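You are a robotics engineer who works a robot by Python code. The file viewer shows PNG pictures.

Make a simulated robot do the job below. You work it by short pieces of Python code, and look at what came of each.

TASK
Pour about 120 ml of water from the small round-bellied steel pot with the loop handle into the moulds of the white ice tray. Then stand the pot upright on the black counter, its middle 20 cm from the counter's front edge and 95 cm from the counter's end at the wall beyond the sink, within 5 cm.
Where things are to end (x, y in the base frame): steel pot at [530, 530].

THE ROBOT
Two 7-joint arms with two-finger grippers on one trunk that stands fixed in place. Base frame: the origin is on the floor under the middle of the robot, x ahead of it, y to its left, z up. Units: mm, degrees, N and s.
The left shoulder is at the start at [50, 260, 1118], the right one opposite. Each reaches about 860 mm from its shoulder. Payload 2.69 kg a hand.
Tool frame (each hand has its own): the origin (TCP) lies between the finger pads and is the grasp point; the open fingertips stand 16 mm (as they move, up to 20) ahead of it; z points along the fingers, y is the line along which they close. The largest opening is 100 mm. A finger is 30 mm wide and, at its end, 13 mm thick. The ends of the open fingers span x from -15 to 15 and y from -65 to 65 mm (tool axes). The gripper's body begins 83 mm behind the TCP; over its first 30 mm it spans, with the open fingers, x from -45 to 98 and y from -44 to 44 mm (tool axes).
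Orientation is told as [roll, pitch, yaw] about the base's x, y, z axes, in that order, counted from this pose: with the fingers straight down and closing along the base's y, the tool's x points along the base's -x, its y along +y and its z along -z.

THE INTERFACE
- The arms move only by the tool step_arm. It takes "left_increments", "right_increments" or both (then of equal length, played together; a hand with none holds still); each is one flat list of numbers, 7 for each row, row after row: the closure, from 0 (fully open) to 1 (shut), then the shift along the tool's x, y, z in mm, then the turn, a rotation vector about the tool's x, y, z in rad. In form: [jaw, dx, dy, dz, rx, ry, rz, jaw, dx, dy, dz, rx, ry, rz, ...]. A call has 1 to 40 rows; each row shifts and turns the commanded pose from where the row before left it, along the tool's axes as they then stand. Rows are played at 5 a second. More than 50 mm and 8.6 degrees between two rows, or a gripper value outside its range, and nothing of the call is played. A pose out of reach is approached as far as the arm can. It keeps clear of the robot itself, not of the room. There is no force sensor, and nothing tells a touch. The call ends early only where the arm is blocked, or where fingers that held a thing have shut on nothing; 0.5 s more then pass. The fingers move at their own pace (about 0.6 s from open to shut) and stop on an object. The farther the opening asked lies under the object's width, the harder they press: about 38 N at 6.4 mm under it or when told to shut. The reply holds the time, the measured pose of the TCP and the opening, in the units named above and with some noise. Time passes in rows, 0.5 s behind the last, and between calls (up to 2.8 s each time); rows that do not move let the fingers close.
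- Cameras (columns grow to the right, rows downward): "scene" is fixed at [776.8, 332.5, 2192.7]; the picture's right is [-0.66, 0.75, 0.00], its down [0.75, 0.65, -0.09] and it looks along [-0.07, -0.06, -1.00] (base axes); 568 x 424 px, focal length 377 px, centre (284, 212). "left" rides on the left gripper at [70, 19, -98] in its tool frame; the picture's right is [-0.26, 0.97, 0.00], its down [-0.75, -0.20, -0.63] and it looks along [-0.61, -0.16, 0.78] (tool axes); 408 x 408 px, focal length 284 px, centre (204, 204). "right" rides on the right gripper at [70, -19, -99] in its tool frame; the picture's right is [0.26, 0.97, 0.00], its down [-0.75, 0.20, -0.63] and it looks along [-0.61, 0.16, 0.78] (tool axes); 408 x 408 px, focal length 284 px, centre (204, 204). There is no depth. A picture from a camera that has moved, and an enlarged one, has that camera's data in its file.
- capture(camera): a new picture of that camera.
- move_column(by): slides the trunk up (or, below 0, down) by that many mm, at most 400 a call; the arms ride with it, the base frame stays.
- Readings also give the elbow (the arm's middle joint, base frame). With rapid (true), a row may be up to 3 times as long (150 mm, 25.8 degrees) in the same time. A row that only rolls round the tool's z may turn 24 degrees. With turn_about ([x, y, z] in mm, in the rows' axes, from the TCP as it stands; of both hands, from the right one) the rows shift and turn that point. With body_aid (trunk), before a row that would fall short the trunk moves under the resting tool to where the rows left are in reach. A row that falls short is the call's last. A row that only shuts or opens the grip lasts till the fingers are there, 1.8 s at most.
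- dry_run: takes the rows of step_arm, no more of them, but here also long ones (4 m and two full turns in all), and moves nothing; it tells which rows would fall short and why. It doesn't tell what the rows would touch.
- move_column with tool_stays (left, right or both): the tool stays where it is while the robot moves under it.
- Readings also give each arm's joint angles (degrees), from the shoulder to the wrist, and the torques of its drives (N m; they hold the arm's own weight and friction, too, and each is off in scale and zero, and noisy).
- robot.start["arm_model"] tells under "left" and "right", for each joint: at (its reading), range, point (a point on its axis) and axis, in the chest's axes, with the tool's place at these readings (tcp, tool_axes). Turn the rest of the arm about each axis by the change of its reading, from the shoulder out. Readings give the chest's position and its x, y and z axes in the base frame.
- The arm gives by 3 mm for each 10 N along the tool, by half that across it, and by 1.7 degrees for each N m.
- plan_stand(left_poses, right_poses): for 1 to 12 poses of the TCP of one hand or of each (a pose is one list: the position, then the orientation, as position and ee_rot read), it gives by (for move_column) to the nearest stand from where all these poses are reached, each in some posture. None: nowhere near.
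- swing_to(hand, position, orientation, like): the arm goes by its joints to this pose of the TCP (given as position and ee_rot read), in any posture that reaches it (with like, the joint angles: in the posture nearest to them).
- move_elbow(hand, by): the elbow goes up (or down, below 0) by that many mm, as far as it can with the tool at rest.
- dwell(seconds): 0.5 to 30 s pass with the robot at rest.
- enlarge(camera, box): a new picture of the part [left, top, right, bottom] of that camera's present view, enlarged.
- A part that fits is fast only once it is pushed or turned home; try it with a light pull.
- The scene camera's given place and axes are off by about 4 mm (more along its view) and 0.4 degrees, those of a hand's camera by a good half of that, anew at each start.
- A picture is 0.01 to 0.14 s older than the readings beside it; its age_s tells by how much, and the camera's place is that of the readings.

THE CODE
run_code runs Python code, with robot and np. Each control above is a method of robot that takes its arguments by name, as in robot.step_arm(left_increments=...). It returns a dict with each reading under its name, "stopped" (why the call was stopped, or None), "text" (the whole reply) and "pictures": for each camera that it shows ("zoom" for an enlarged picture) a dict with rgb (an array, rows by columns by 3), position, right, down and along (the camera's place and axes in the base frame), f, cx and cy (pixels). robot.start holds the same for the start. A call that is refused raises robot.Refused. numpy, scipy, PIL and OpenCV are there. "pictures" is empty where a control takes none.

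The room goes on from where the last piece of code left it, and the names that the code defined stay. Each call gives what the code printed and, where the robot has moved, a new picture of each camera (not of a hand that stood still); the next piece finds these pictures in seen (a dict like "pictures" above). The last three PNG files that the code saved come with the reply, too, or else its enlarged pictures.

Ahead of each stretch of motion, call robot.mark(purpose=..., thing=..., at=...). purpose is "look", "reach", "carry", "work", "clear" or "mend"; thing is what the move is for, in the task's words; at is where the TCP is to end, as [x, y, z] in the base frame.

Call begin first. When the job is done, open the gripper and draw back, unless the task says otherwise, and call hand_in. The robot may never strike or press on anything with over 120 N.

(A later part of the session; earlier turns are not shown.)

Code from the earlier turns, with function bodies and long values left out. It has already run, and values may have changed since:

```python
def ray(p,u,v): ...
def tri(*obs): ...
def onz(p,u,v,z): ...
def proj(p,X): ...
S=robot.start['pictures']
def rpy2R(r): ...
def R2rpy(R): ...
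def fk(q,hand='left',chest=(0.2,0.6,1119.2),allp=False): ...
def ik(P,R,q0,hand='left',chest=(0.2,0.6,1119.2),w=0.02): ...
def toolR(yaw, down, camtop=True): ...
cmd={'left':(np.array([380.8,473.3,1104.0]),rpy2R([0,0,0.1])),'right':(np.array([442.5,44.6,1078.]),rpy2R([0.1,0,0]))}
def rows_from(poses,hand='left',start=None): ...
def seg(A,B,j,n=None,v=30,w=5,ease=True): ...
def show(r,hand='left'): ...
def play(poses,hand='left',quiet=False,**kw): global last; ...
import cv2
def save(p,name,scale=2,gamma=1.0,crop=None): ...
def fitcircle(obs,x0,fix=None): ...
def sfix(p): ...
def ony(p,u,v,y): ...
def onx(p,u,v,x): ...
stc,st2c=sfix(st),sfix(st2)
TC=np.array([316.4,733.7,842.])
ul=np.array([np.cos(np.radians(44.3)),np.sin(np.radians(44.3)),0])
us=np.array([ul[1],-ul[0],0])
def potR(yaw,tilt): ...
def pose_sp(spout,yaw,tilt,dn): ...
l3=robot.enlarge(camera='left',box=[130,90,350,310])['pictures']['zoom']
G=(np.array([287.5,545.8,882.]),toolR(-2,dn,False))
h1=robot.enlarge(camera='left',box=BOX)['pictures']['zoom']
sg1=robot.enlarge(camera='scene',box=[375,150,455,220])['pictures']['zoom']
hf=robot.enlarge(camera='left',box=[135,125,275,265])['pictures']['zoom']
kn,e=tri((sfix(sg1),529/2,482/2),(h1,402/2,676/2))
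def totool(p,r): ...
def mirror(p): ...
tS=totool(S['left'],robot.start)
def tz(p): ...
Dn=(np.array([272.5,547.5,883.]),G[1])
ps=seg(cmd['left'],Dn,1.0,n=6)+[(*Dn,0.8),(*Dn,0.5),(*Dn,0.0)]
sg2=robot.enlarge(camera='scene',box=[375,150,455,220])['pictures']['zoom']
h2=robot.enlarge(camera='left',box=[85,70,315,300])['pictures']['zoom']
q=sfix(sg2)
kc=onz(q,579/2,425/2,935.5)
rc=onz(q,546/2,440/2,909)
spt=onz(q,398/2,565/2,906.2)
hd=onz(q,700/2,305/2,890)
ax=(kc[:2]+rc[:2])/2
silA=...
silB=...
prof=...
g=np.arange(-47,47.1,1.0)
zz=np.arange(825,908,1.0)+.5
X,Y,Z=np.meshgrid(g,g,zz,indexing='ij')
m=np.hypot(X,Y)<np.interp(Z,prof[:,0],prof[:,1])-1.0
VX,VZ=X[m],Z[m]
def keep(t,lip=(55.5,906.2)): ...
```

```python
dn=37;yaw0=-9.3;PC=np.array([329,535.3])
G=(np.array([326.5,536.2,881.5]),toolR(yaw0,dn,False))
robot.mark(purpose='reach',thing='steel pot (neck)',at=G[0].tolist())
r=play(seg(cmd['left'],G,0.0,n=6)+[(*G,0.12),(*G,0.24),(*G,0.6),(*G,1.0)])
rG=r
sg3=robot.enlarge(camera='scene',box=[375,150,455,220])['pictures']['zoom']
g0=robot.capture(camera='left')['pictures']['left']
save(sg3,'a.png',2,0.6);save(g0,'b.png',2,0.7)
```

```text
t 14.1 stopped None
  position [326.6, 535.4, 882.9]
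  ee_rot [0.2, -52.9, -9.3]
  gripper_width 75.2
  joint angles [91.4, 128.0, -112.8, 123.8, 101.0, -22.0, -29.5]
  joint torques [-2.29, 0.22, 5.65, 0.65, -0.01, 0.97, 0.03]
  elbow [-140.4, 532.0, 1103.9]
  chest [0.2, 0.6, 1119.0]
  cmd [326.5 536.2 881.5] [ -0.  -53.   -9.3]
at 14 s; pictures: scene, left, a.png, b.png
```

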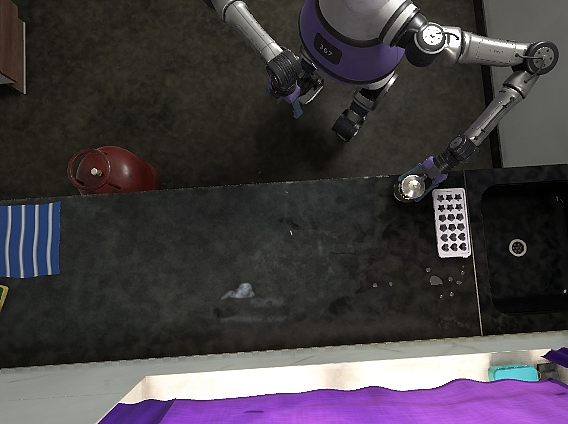

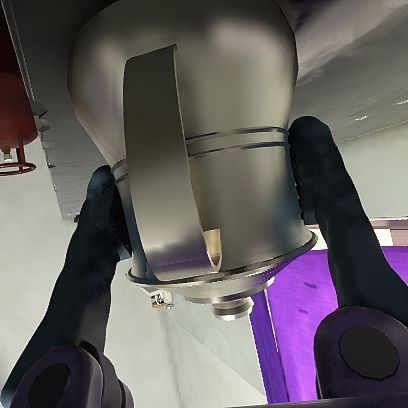

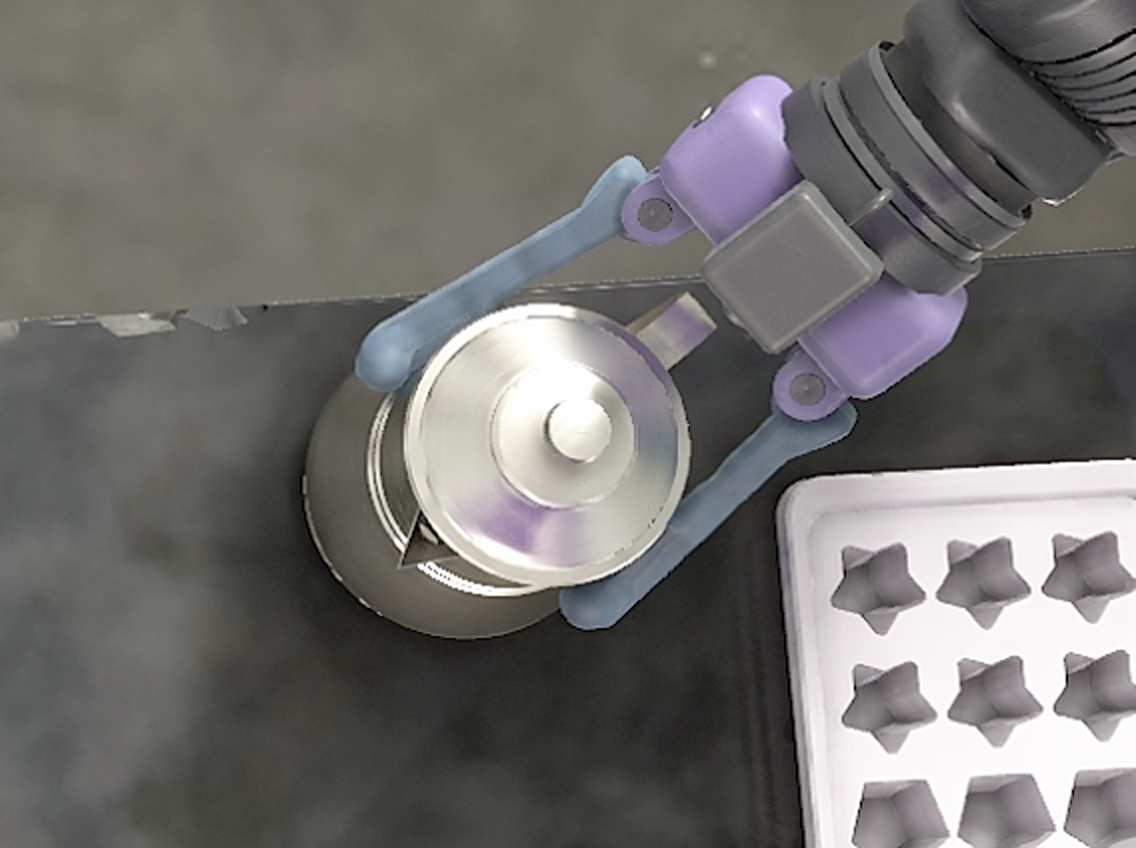

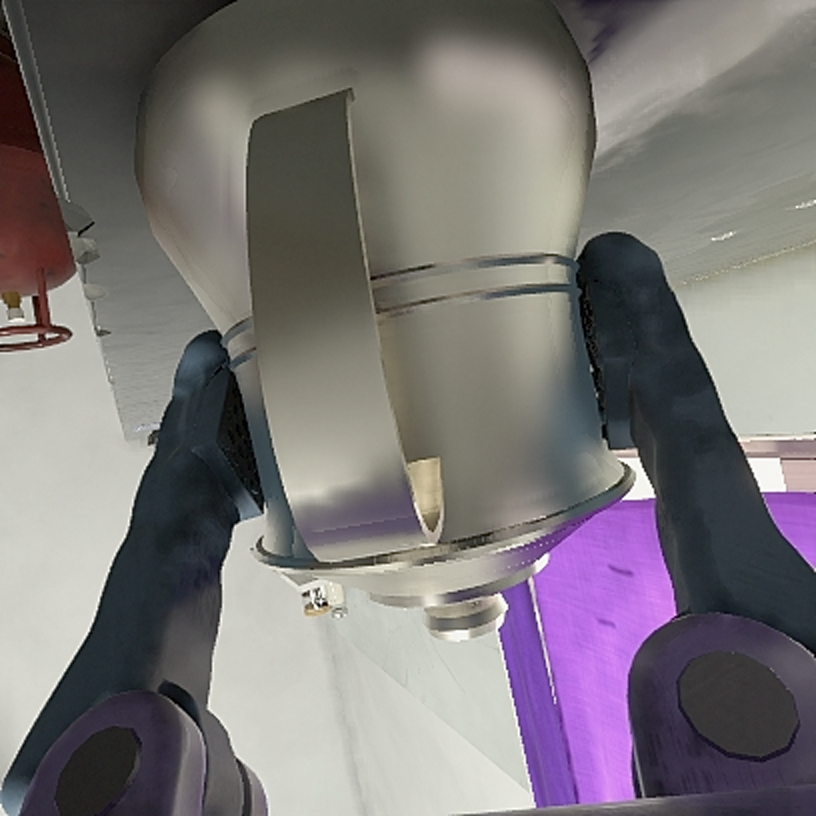

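```python
q=sfix(sg3)
spt=onz(q,401/2,569/2,906.2);kc=onz(q,581/2,429/2,935.5)
Pm=np.array([326.6,535.7,882.4])
print(potR(yaw0,0).T@(spt-Pm),potR(yaw0,0).T@(kc-Pm))
robot.mark(purpose='carry',thing='steel pot',at=[270,760,945])
U=(G[0]+[-4,8,55],G[1])
r=play(seg(cmd['left'],U,1.0,n=6))
g1=robot.capture(camera='left')['pictures']['left']
save(g1,'b.png',2,0.7)
def slip(p,p0=None):
    p0=p0 or g0
    def gr(p):
        a=cv2.GaussianBlur(cv2.cvtColor(p['rgb'],cv2.COLOR_RGB2GRAY).astype(np.float32),(0,0),1)
        return np.sqrt(np.hypot(cv2.Sobel(a,cv2.CV_32F,1,0),cv2.Sobel(a,cv2.CV_32F,0,1)))
    A_,B_=gr(p0),gr(p);out=[]
    for (x0,y0,x1,y1) in [(118,36,185,90),(180,120,285,160),(140,255,235,290)]:
        T=A_[y0:y1,x0:x1];W=B_[y0-25:y1+25,x0-25:x1+25]
        M=cv2.matchTemplate(W,T,cv2.TM_CCOEFF_NORMED);_,mx,_,l=cv2.minMaxLoc(M);out.append((l[0]-25,l[1]-25,round(mx,2)))
    return out
print(slip(g1))
```

```text
[57.51645548  3.33876465 23.8       ] [ 2.57271798  2.85326518 53.1       ]
t 15.6 stopped None
  position [321.7, 544.5, 937.0]
  ee_rot [0.4, -52.7, -9.3]
  gripper_width 75.2
  joint angles [90.5, 131.4, -101.5, 125.5, 105.7, -31.1, -28.5]
  joint torques [-1.74, 0.38, 6.42, -0.13, 0.24, 1.42, 0.0]
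  elbow [-154.0, 521.4, 1113.7]
  chest [0.3, 0.8, 1119.0]
  cmd [322.5 544.2 936.5] [ -0.  -53.   -9.3]
[(-1, 2, 0.91), (0, 2, 0.83), (2, 3, 0.49)]
at 16 s; pictures: scene, left, b.png
```

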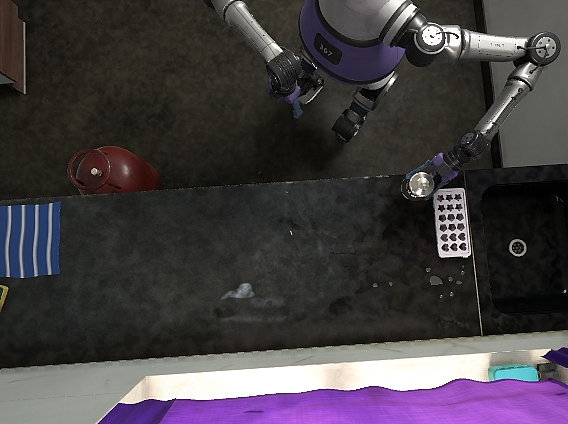

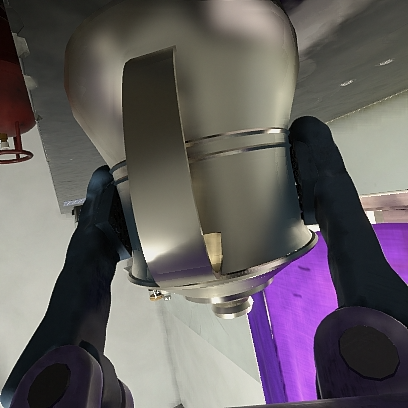

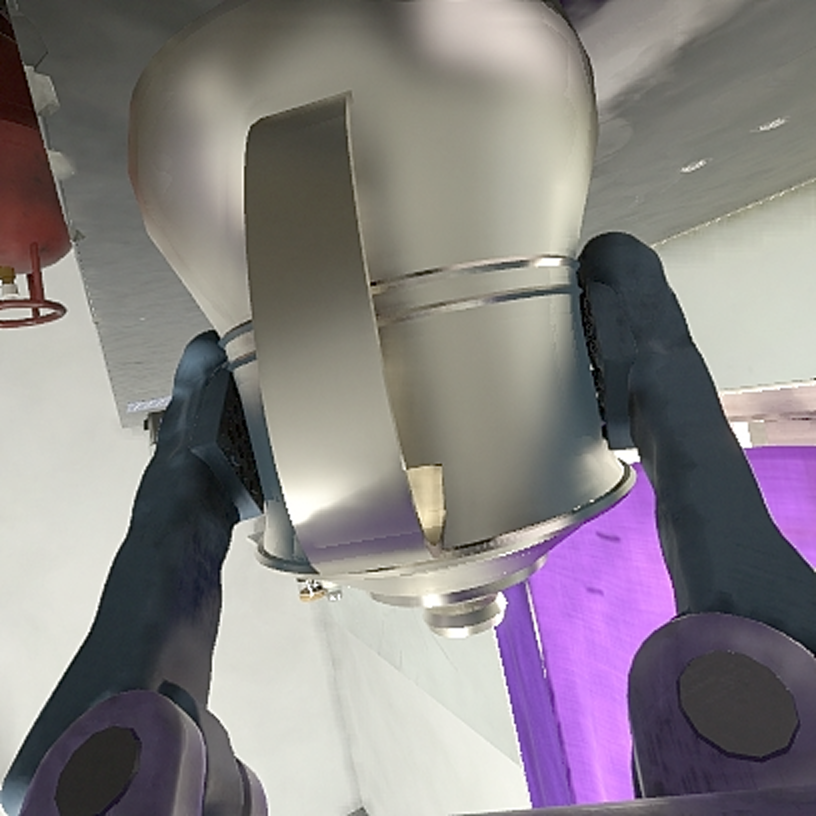

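```python
sp_off=np.array([57.5,1.5,23.0])
def low(t):
    t=np.radians(t+1.5)
    return ((prof[:,0]-906.2)*np.cos(t)-(prof[:,1]-55.5)*np.sin(t)).min()
YP=-42
def pour_pose(t,a=0,b=-4,yaw=None,cl=13):
    sp=TC+ul*a+us*b;sp[2]=848+cl-low(t)
    return pose_sp(sp,YP if yaw is None else yaw,t,dn)
print([(t,round(low(t),1)) for t in range(0,91,10)])
keys=[pour_pose(8,-17),pour_pose(25,-17),pour_pose(45,-17),pour_pose(50,55),pour_pose(65,55),pour_pose(80,-17),pour_pose(10,0)]
print(robot.dry_run(left_increments=rows_from([(*k,1) for k in keys]))['text'])
q=np.array(last['left_joint angles']);prev=cmd['left']
for k in keys:
    for P,R,j in seg(prev,k,0,n=4,ease=False): q,e=ik(P,R,q)
    prev=k;print('   ',k[0].round(0),q.round(0),round(e,1),fk(q,allp=True)[2][3][0].round(0))
z=robot.enlarge(camera='scene',box=[440,140,568,340])['pictures']['zoom'];save(z,'a.png',2,0.5)
```

```text
[(0, np.float64(-82.3)), (10, np.float64(-77.9)), (20, np.float64(-71.3)), (30, np.float64(-62.6)), (40, np.float64(-52.7)), (50, np.float64(-41.2)), (60, np.float64(-28.5)), (70, np.float64(-15.0)), (80, np.float64(-1.8)), (90, np.float64(10.5))]
every row is in reach
    [256. 764. 925.] [ 107.  105. -108.   48.  132.  -93.  -99.] 0.0 [ -13.  584. 1093.]
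    [254. 765. 932.] [101. 106. -96.  60. 113. -91. -88.] 0.0 [ -22.  583. 1103.]
    [258. 762. 933.] [ 96. 105. -90.  71.  95. -92. -76.] 0.0 [ -16.  585. 1113.]
    [311. 810. 932.] [ 95.  89. -91.  47.  90. -93. -84.] 0.0 [  78.  590. 1121.]
    [318. 804. 925.] [ 94.  87. -93.  55.  78. -94. -75.] 0.0 [  89.  589. 1121.]
    [276. 745. 915.] [  91.   95.  -95.   82.   68. -102.  -57.] 0.0 [  39.  591. 1117.]
    [268. 776. 926.] [ 112.  101. -112.   42.  130.  -94. -100.] 0.0 [  11.  588. 1095.]
at 16 s; pictures: scene, a.png
```

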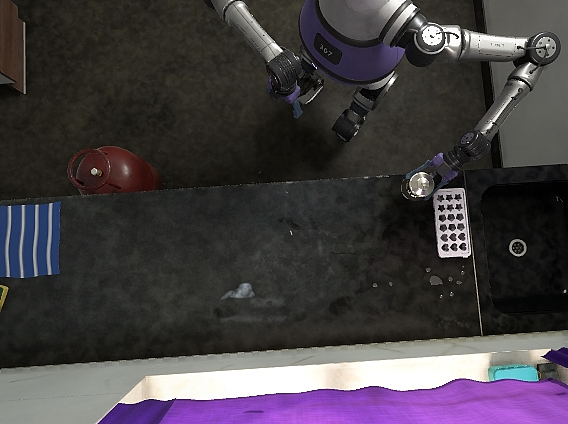

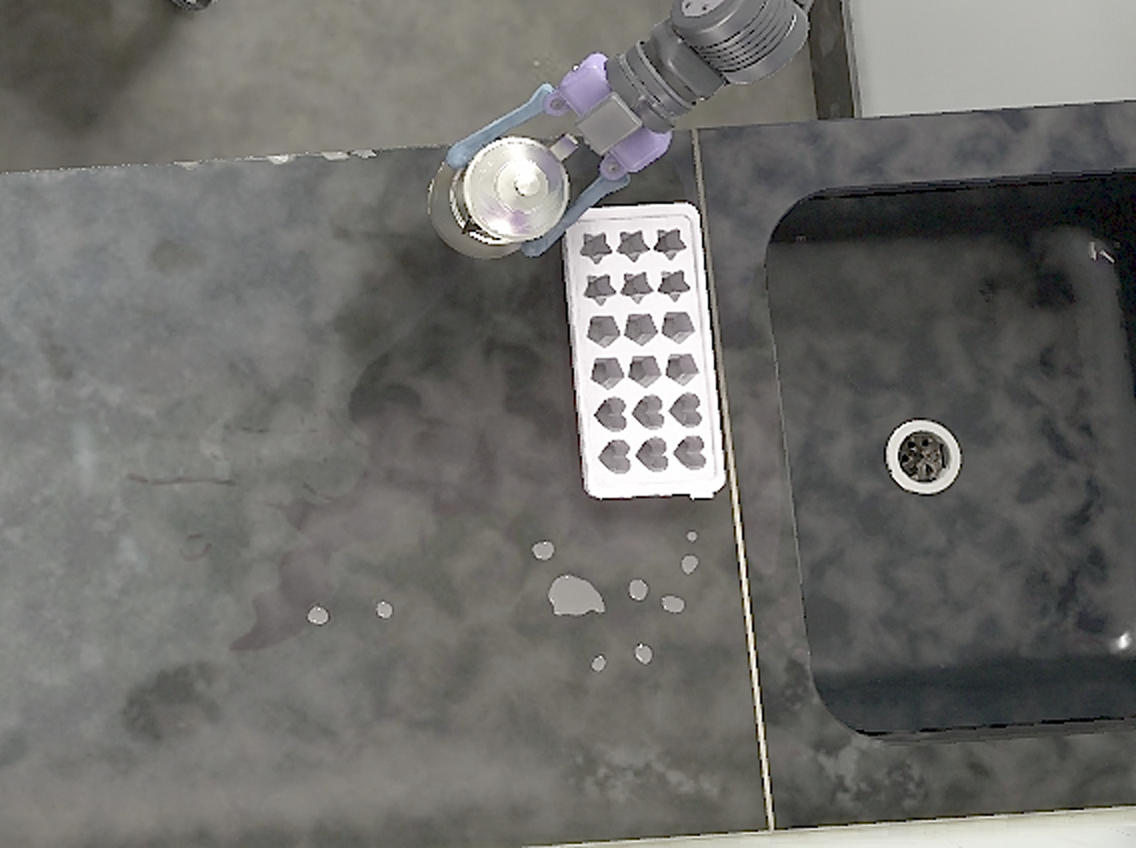

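```python
TB=[425,183,480,263]
ref=robot.enlarge(camera='scene',box=TB)['pictures']['zoom']
HB=[435,228,475,260]
refH=[robot.enlarge(camera='scene',box=HB)['pictures']['zoom'] for i in range(4)]
k=pour_pose(8,-17.5)
robot.mark(purpose='carry',thing='steel pot',at=k[0].round().tolist())
ps=seg(cmd['left'],k,1.0,n=14)
ps+=[(*pour_pose(t,-17.5),1.0) for t in (9.5,11.5,13.5,15.5,17,18)]
r=play(ps);tilt=18
def look():
    global zs,zl
    zs=robot.enlarge(camera='scene',box=[420,178,520,263])['pictures']['zoom']
    zl=robot.capture(camera='left')['pictures']['left']
    print('slip',slip(zl,g1))
    save(zs,'a.png',2,0.8)
look()
```

```text
t 19.9 stopped None
  position [254.8, 764.6, 928.6]
  ee_rot [-0.1, -35.1, -41.8]
  gripper_width 75.2
  joint angles [101.0, 106.1, -99.2, 55.1, 121.9, -91.0, -92.5]
  joint torques [0.65, -2.89, 6.08, -0.48, 0.79, -0.04, 0.04]
  elbow [-25.9, 578.7, 1099.0]
  chest [0.3, 1.0, 1119.0]
  cmd [254.2 764.6 929.7] [  0. -35. -42.]
slip [(-1, 1, 0.88), (0, 1, 0.75), (0, 1, 0.55)]
at 20 s; pictures: scene, left, a.png
```

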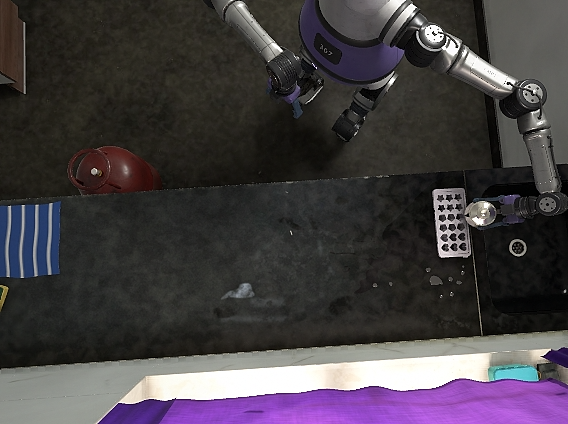

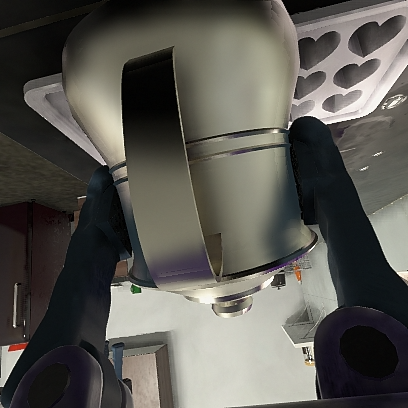

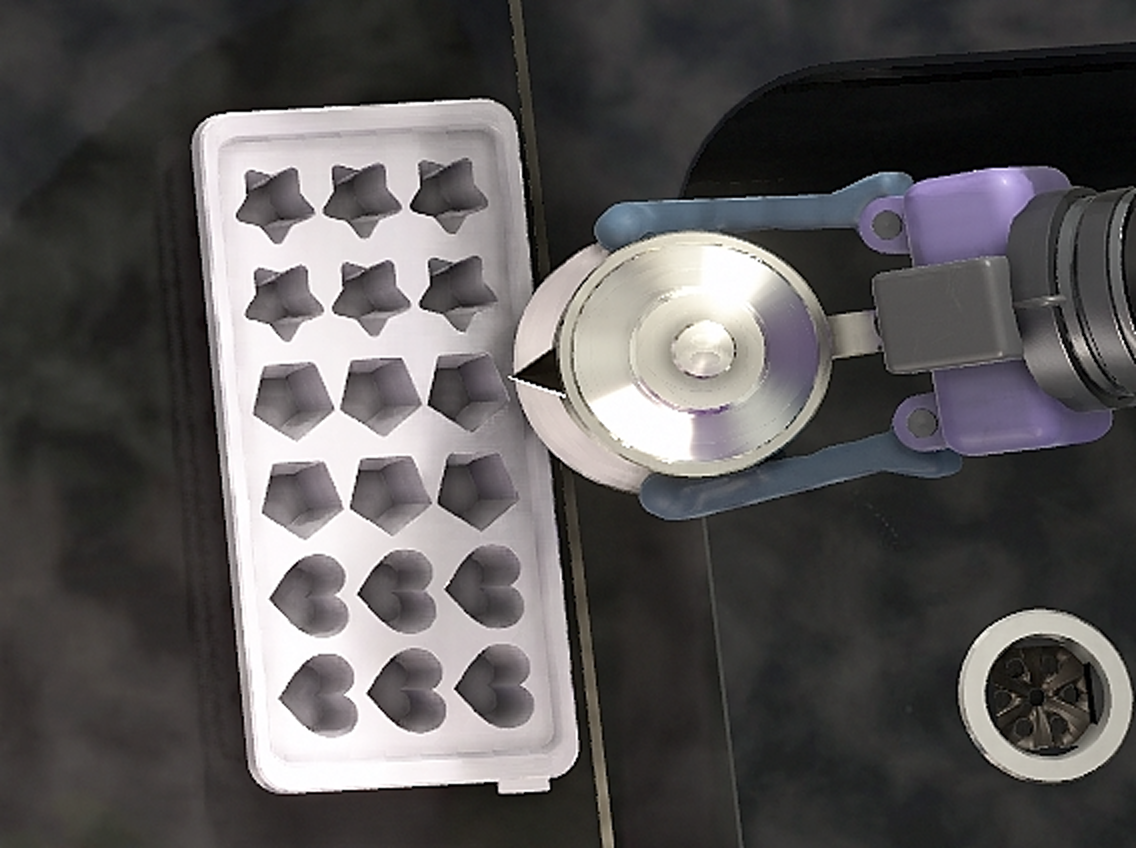

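```python
X_=onz(sfix(zs),511/2,378/2,931);print('spout',X_,(X_-TC)@ul,(X_-TC)@us)
hist=[]
def mould(i,j): return TC+ul*(i-2.5)*35.5+us*(1-j)*31.7
def rec(box=None,shown=True):
    look()
    if box is None:
        uv=proj(zl,[mould(5,0),mould(5,2),mould(4,1)]);c=uv.mean(0);hw=62
        x0=int(np.clip(c[0]-hw,0,408-2*hw));y0=int(np.clip(c[1]-hw,0,408-2*hw));box=[x0,y0,x0+2*hw,y0+2*hw]
    hz=robot.enlarge(camera='left',box=box)['pictures']['zoom']
    sh=robot.enlarge(camera='scene',box=HB)['pictures']['zoom']
    hist.append(dict(tilt=tilt,r=last,zs=zs,zl=zl,hz=hz,sh=sh))
    save(hz,'b.png',2,0.8)
rec()
robot.mark(purpose='work',thing='pour water from the steel pot into the ice tray',at=pour_pose(55,-17.5)[0].round().tolist())
def tilt_to(t2,a=-17.5,a0=None,rate=1.3,n=None,**kw):
    global tilt
    n=n or int(np.ceil(abs(t2-tilt)/rate));a0=a if a0 is None else a0
    r=play([(*pour_pose(tilt+(t2-tilt)*i/n,a0+(a-a0)*i/n),1.0) for i in range(1,n+1)],**kw);tilt=t2;return r
tilt_to(26);rec()
```

```text
spout [301.7 726.2 931. ] -15.758797826177453 -4.899009193057759
slip [(-1, 1, 0.88), (0, 1, 0.75), (0, 1, 0.55)]
t 21.8 stopped None
  position [254.6, 763.5, 930.5]
  ee_rot [0.1, -27.0, -41.9]
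  gripper_width 75.2
  joint angles [97.8, 106.6, -94.6, 60.8, 113.6, -90.1, -87.2]
  joint torques [0.62, -2.04, 6.33, -0.53, 0.47, 0.04, 0.07]
  elbow [-26.3, 581.3, 1105.5]
  chest [0.3, 0.9, 1119.0]
  cmd [254.2 764.6 931.7] [ -0. -27. -42.]
slip [(-1, 1, 0.86), (0, 1, 0.71), (0, 1, 0.52)]
at 22 s; pictures: scene, left, a.png, b.png
```

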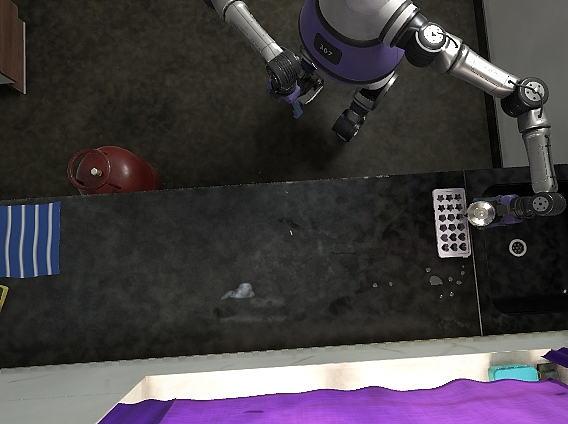

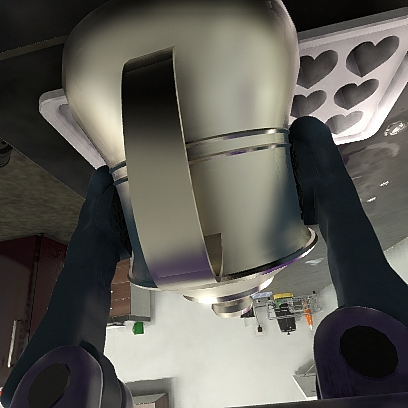

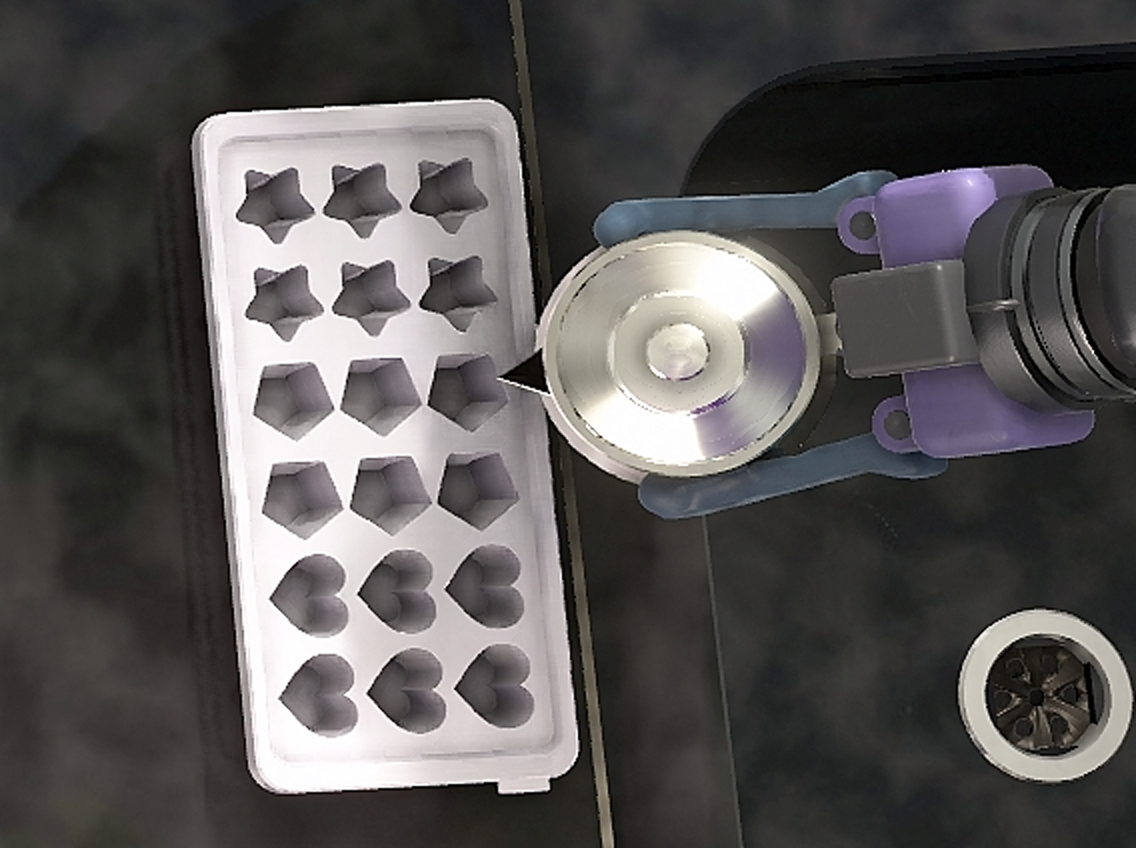

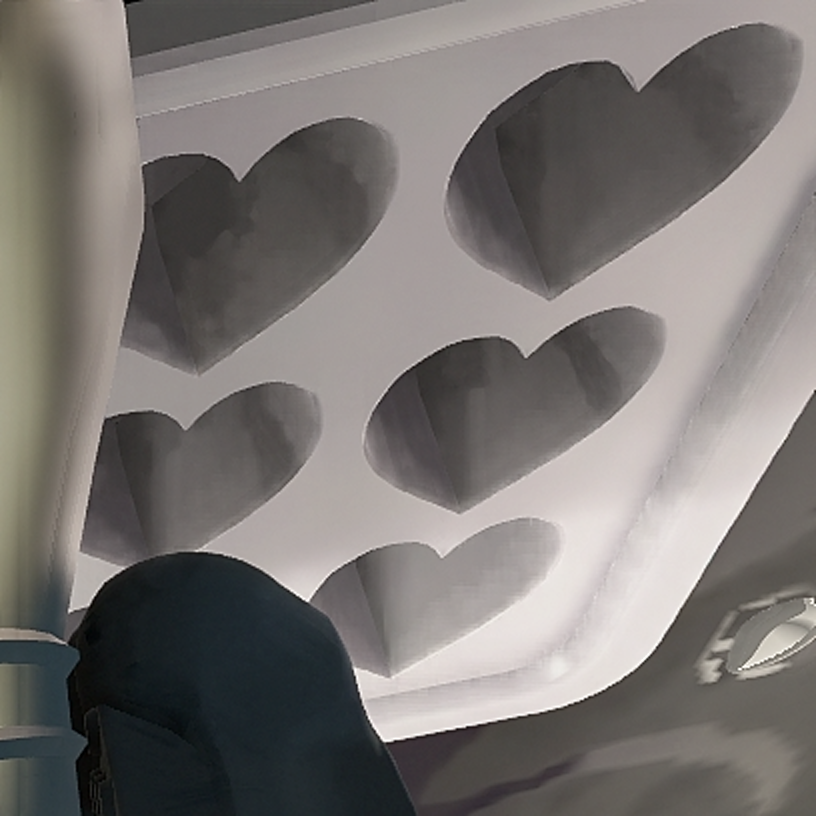

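```python
tilt_to(32);rec()
```

```text
t 23.2 stopped None
  position [255.5, 763.9, 932.4]
  ee_rot [-0.1, -21.1, -42.0]
  gripper_width 75.2
  joint angles [95.7, 106.2, -91.8, 63.9, 108.0, -90.4, -83.7]
  joint torques [0.96, -0.9, 6.54, -0.21, 0.34, 0.19, 0.08]
  elbow [-22.3, 581.7, 1110.2]
  chest [0.4, 0.9, 1119.0]
  cmd [254.8 764.  932.7] [ -0. -21. -42.]
slip [(0, 1, 0.86), (0, 0, 0.7), (0, 1, 0.53)]
at 23 s; pictures: scene, left, a.png, b.png
```

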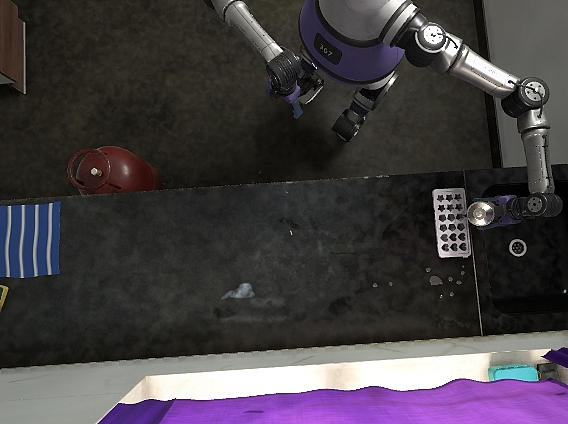

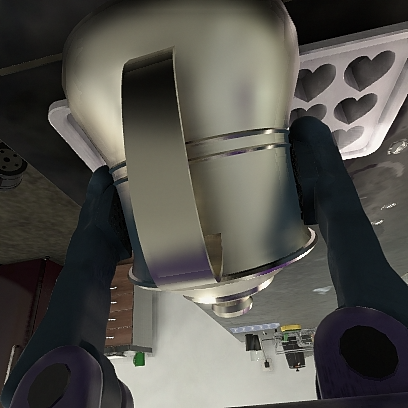

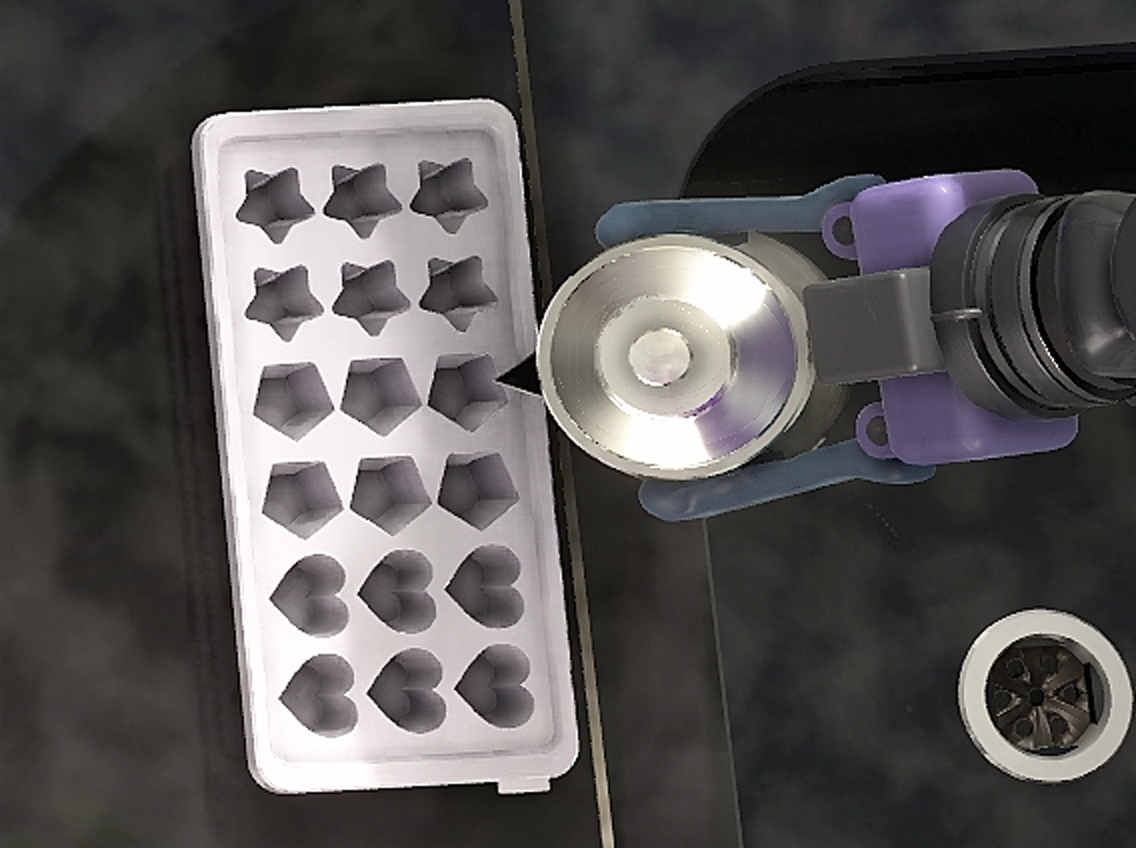

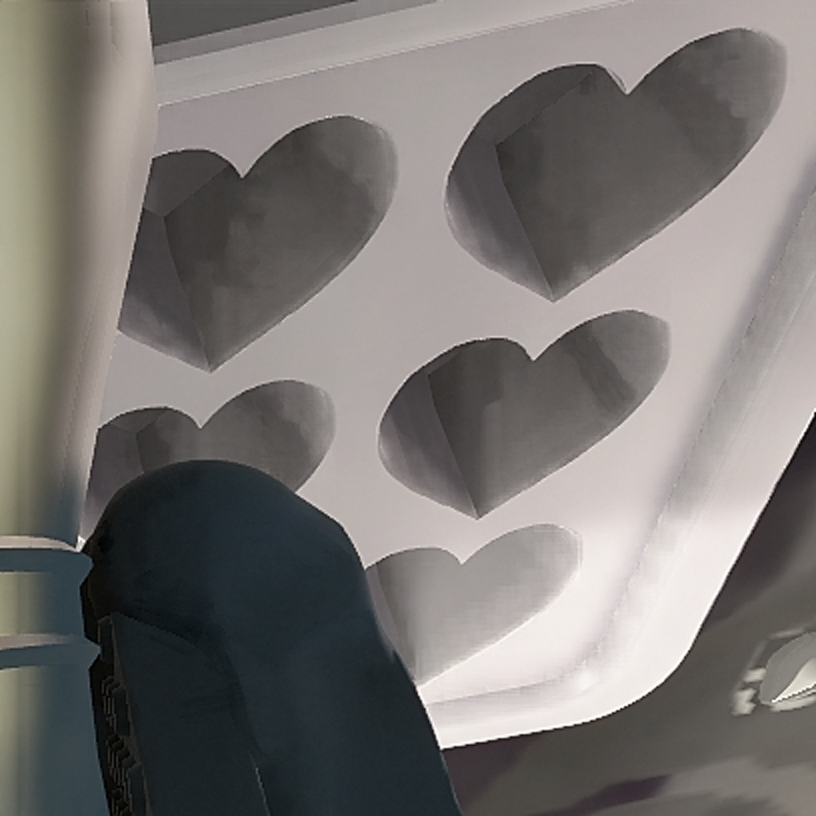

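```python
tilt_to(37);rec()
```

```text
t 24.3 stopped None
  position [255.8, 763.9, 932.1]
  ee_rot [0.3, -16.1, -42.0]
  gripper_width 75.2
  joint angles [94.0, 106.1, -90.0, 67.0, 103.3, -90.4, -80.7]
  joint torques [1.14, -0.19, 6.56, -0.25, 0.19, 0.18, 0.08]
  elbow [-23.4, 582.4, 1111.8]
  chest [0.3, 0.9, 1119.0]
  cmd [255.7 763.2 933.1] [  0. -16. -42.]
slip [(-1, 1, 0.86), (0, 0, 0.69), (0, 1, 0.57)]
at 24 s; pictures: scene, left, a.png, b.png
```

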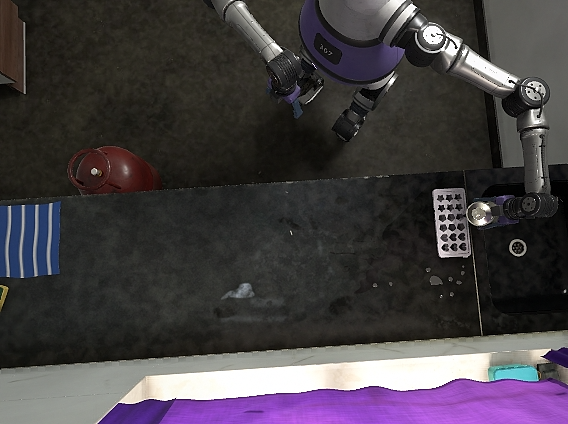

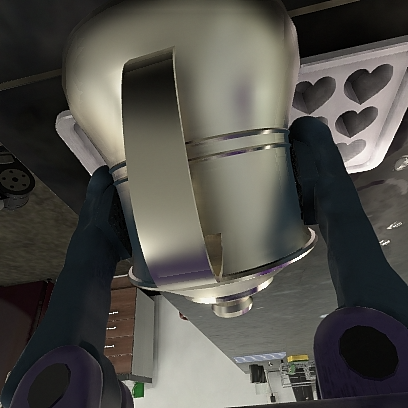

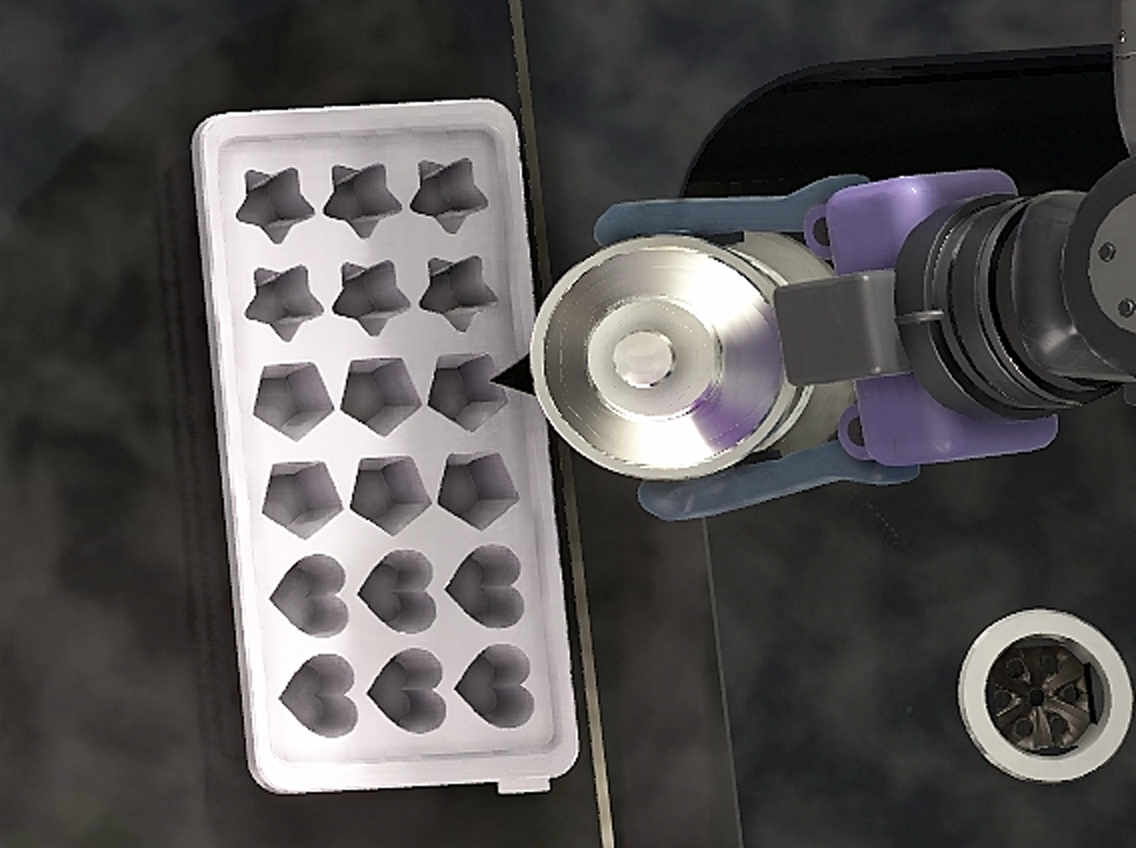

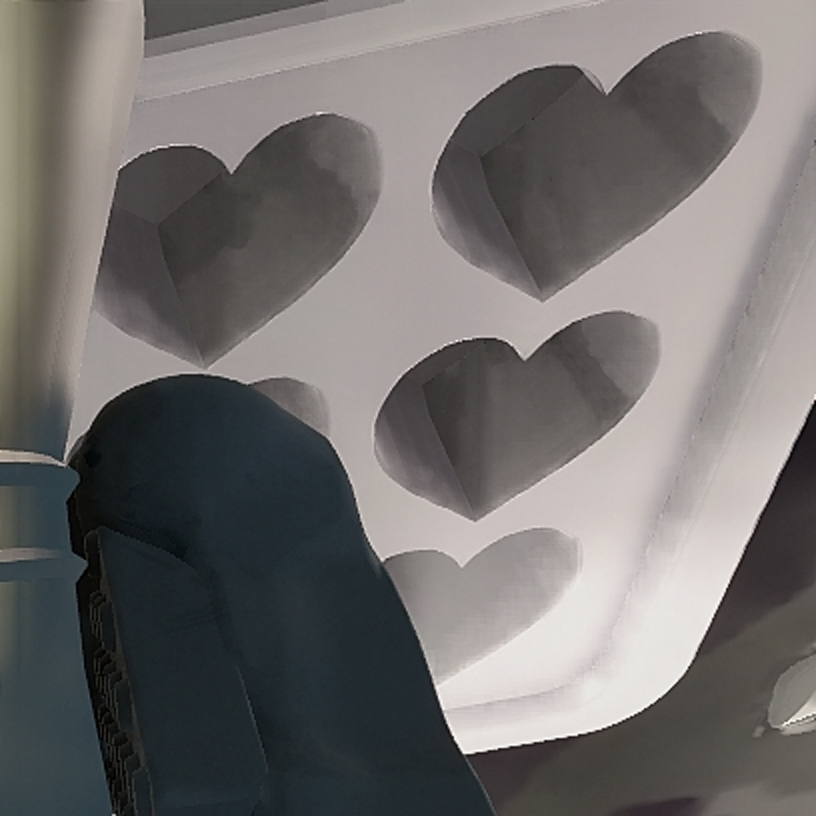

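```python
hz=hist[-1]['hz']
print('top tip',tri((hz,542/2,300/2),(st2c,694/2,559/2)),'bottom tip',tri((hz,481/2,157/2),(hist[-2]['hz'],496/2,146/2),(hist[-3]['hz'],496/2,130/2)))
for z in(822,824,826,828):
    X_=onz(hz,481/2,157/2,z);print(z,(X_-TC)@ul,(X_-TC)@us, 'notch',[( (onz(st2c,775/2,548/2,z)-TC)@w).round(1) for w in(ul,us)])
X_=onz(hz,542/2,300/2,842);print((X_-TC)@ul,(X_-TC)@us)
X_=onz(hz,605/2,94/2,842);print((X_-TC)@ul,(X_-TC)@us)
# mould opening areas from the scene view
gimg=cv2.cvtColor(hist[-1]['zs']['rgb'],cv2.COLOR_RGB2GRAY);gimg=cv2.resize(gimg,None,fx=4,fy=4,interpolation=cv2.INTER_CUBIC)
cs,_=cv2.findContours((gimg<160).astype(np.uint8),cv2.RETR_LIST,cv2.CHAIN_APPROX_NONE)
ar=[]
for c_ in cs:
    if 6000<cv2.contourArea(c_)<30000:
        P=np.array([onz(sfix(zs),(u+.5)/4,(v+.5)/4,842)[:2] for u,v in c_[::4,0]],np.float32)
        ar.append((round(float((P.mean(0)-TC[:2])@ul[:2])),round(cv2.contourArea(P))))
print(ar)
tilt_to(42);rec()
```

```text
top tip (array([368.6, 807. , 842.9]), [0.8, 0.8]) bottom tip (array([367.3, 808.9, 820.6]), [0.2, 0.5, 0.3])
822 88.15541662354856 -19.604655567710655 notch [np.float64(88.8), np.float64(-39.3)]
824 87.07669428851118 -21.076510901597644 notch [np.float64(88.7), np.float64(-38.4)]
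826 85.99797195347371 -22.54836623548455 notch [np.float64(88.6), np.float64(-37.4)]
828 84.91752187360902 -24.161632371284924 notch [np.float64(88.6), np.float64(-36.5)]
88.28227373139173 -15.00966837793642
88.2032649308664 -38.83998011759776
[(89, 581), (89, 601), (89, 602), (54, 576), (54, 603), (54, 611), (19, 557), (18, 591), (-17, 564), (-18, 591), (-23, 262), (-54, 472), (-53, 490), (-89, 479), (-89, 493)]
t 25.3 stopped None
  position [257.2, 760.5, 932.7]
  ee_rot [0.3, -11.2, -42.1]
  gripper_width 75.2
  joint angles [92.5, 105.7, -88.5, 69.9, 98.9, -90.8, -77.5]
  joint torques [1.69, -0.53, 6.44, -0.67, 0.09, 0.01, 0.05]
  elbow [-17.2, 582.0, 1117.9]
  chest [0.3, 0.8, 1119.0]
  cmd [256.9 762.1 932.9] [  0. -11. -42.]
slip [(0, 1, 0.86), (0, 1, 0.67), (0, 1, 0.58)]
at 25 s; pictures: scene, left, a.png, b.png
```

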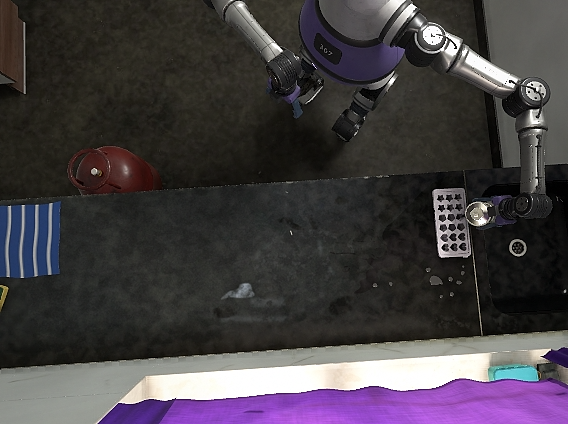

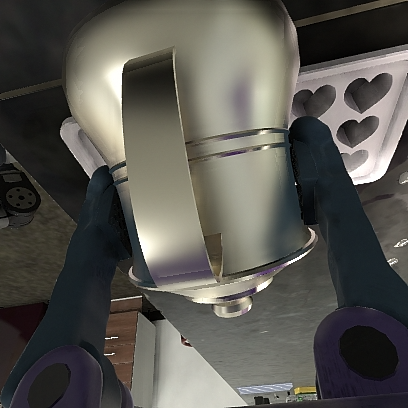

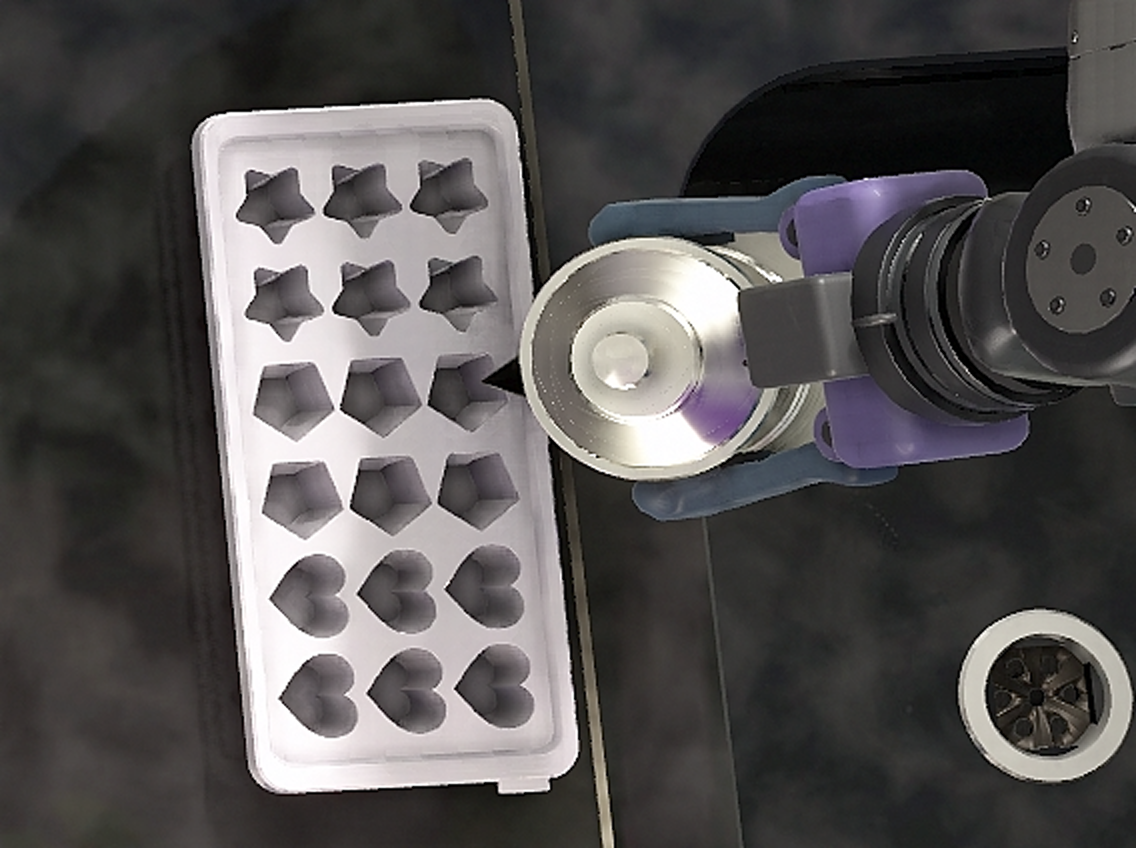

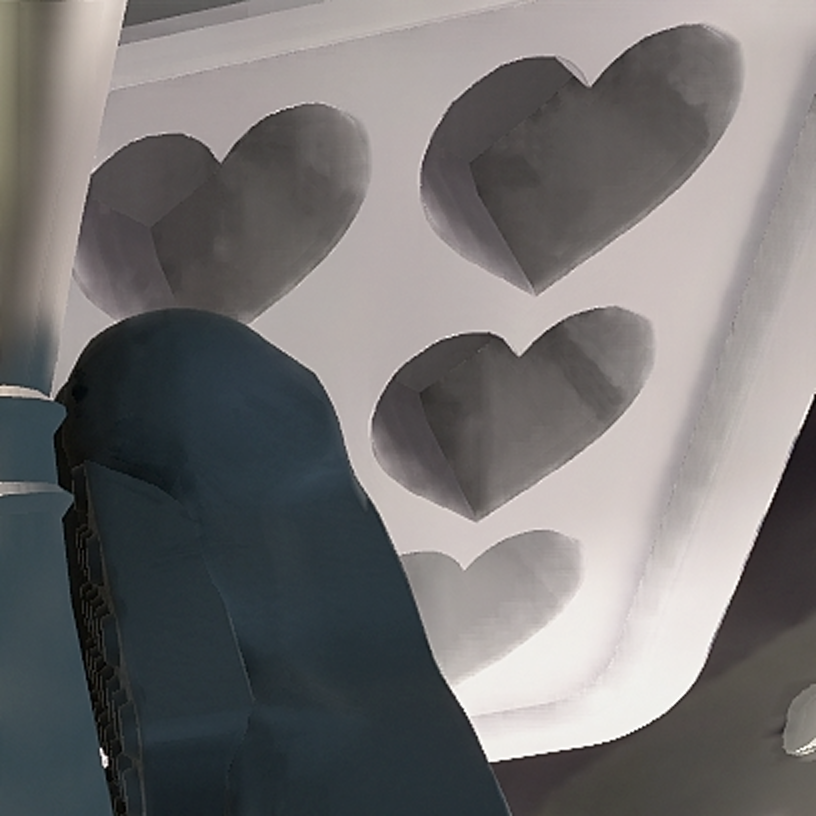

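```python
tilt_to(47);rec()
```

```text
t 26.4 stopped None
  position [257.4, 759.1, 930.5]
  ee_rot [0.1, -6.1, -42.0]
  gripper_width 75.2
  joint angles [90.8, 104.9, -87.4, 72.2, 94.6, -91.5, -74.5]
  joint torques [1.9, 0.5, 6.32, -0.57, 0.03, 0.18, -0.02]
  elbow [-17.3, 582.2, 1118.5]
  chest [0.3, 0.8, 1119.0]
  cmd [258.4 760.7 932.2] [  0.  -6. -42.]
slip [(0, 1, 0.84), (0, 1, 0.65), (0, 1, 0.54)]
at 30 s; pictures: scene, left, a.png, b.png
```

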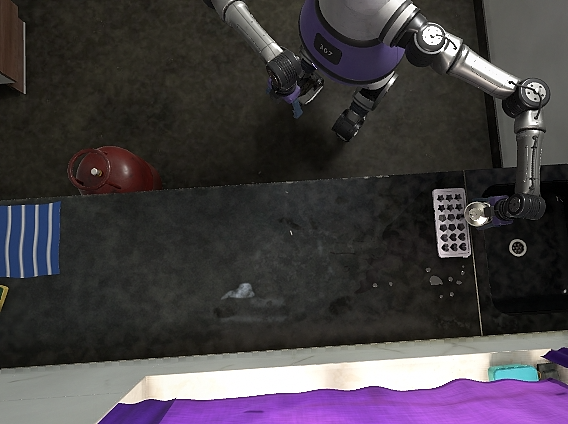

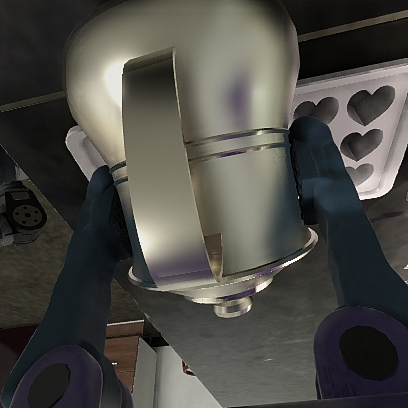

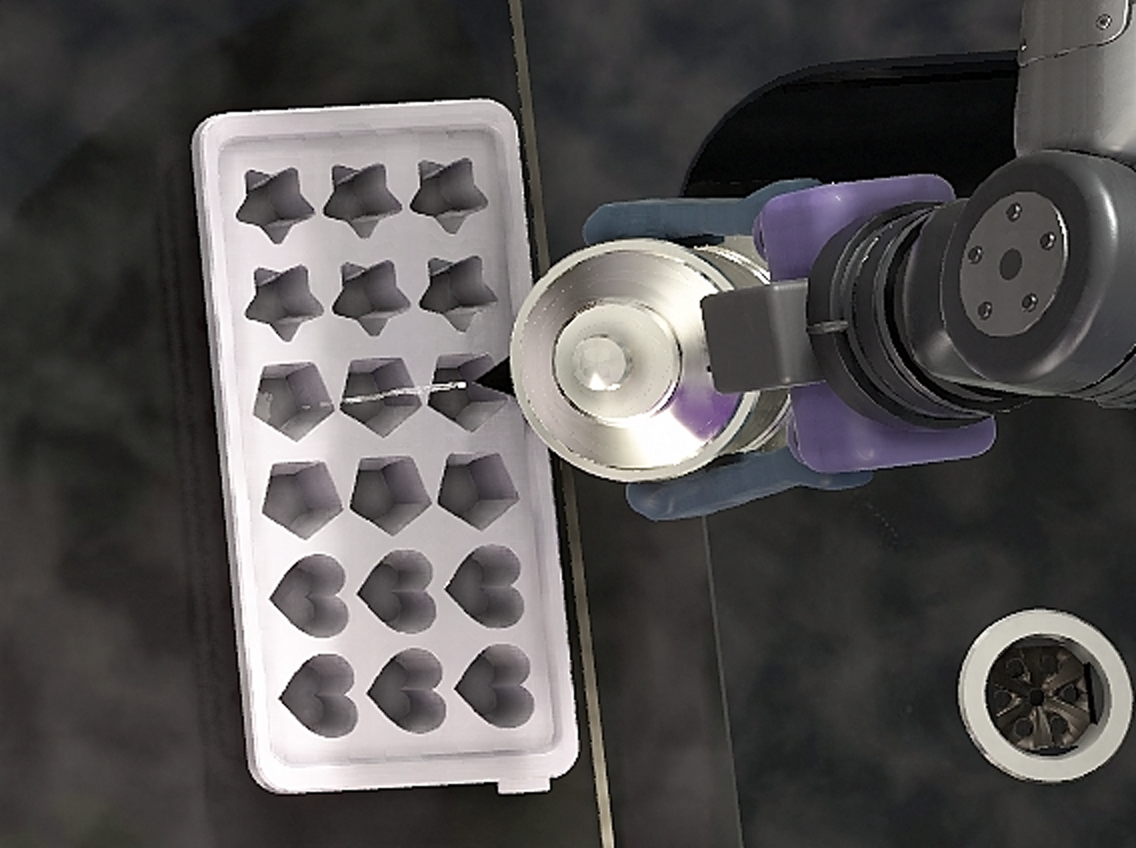

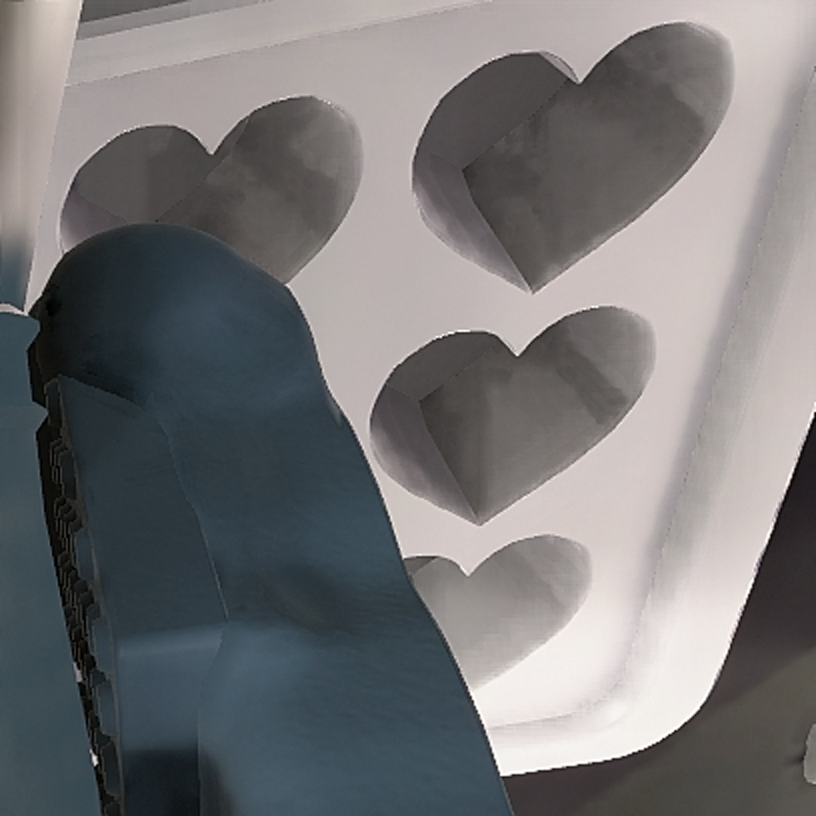

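```python
rec()
zc=robot.enlarge(camera='scene',box=[430,202,478,238])['pictures']['zoom'];save(zc,'c.png',2,0.8)
```

```text
slip [(0, 1, 0.84), (0, 1, 0.65), (0, 1, 0.54)]
at 37 s; pictures: a.png, b.png, c.png
```

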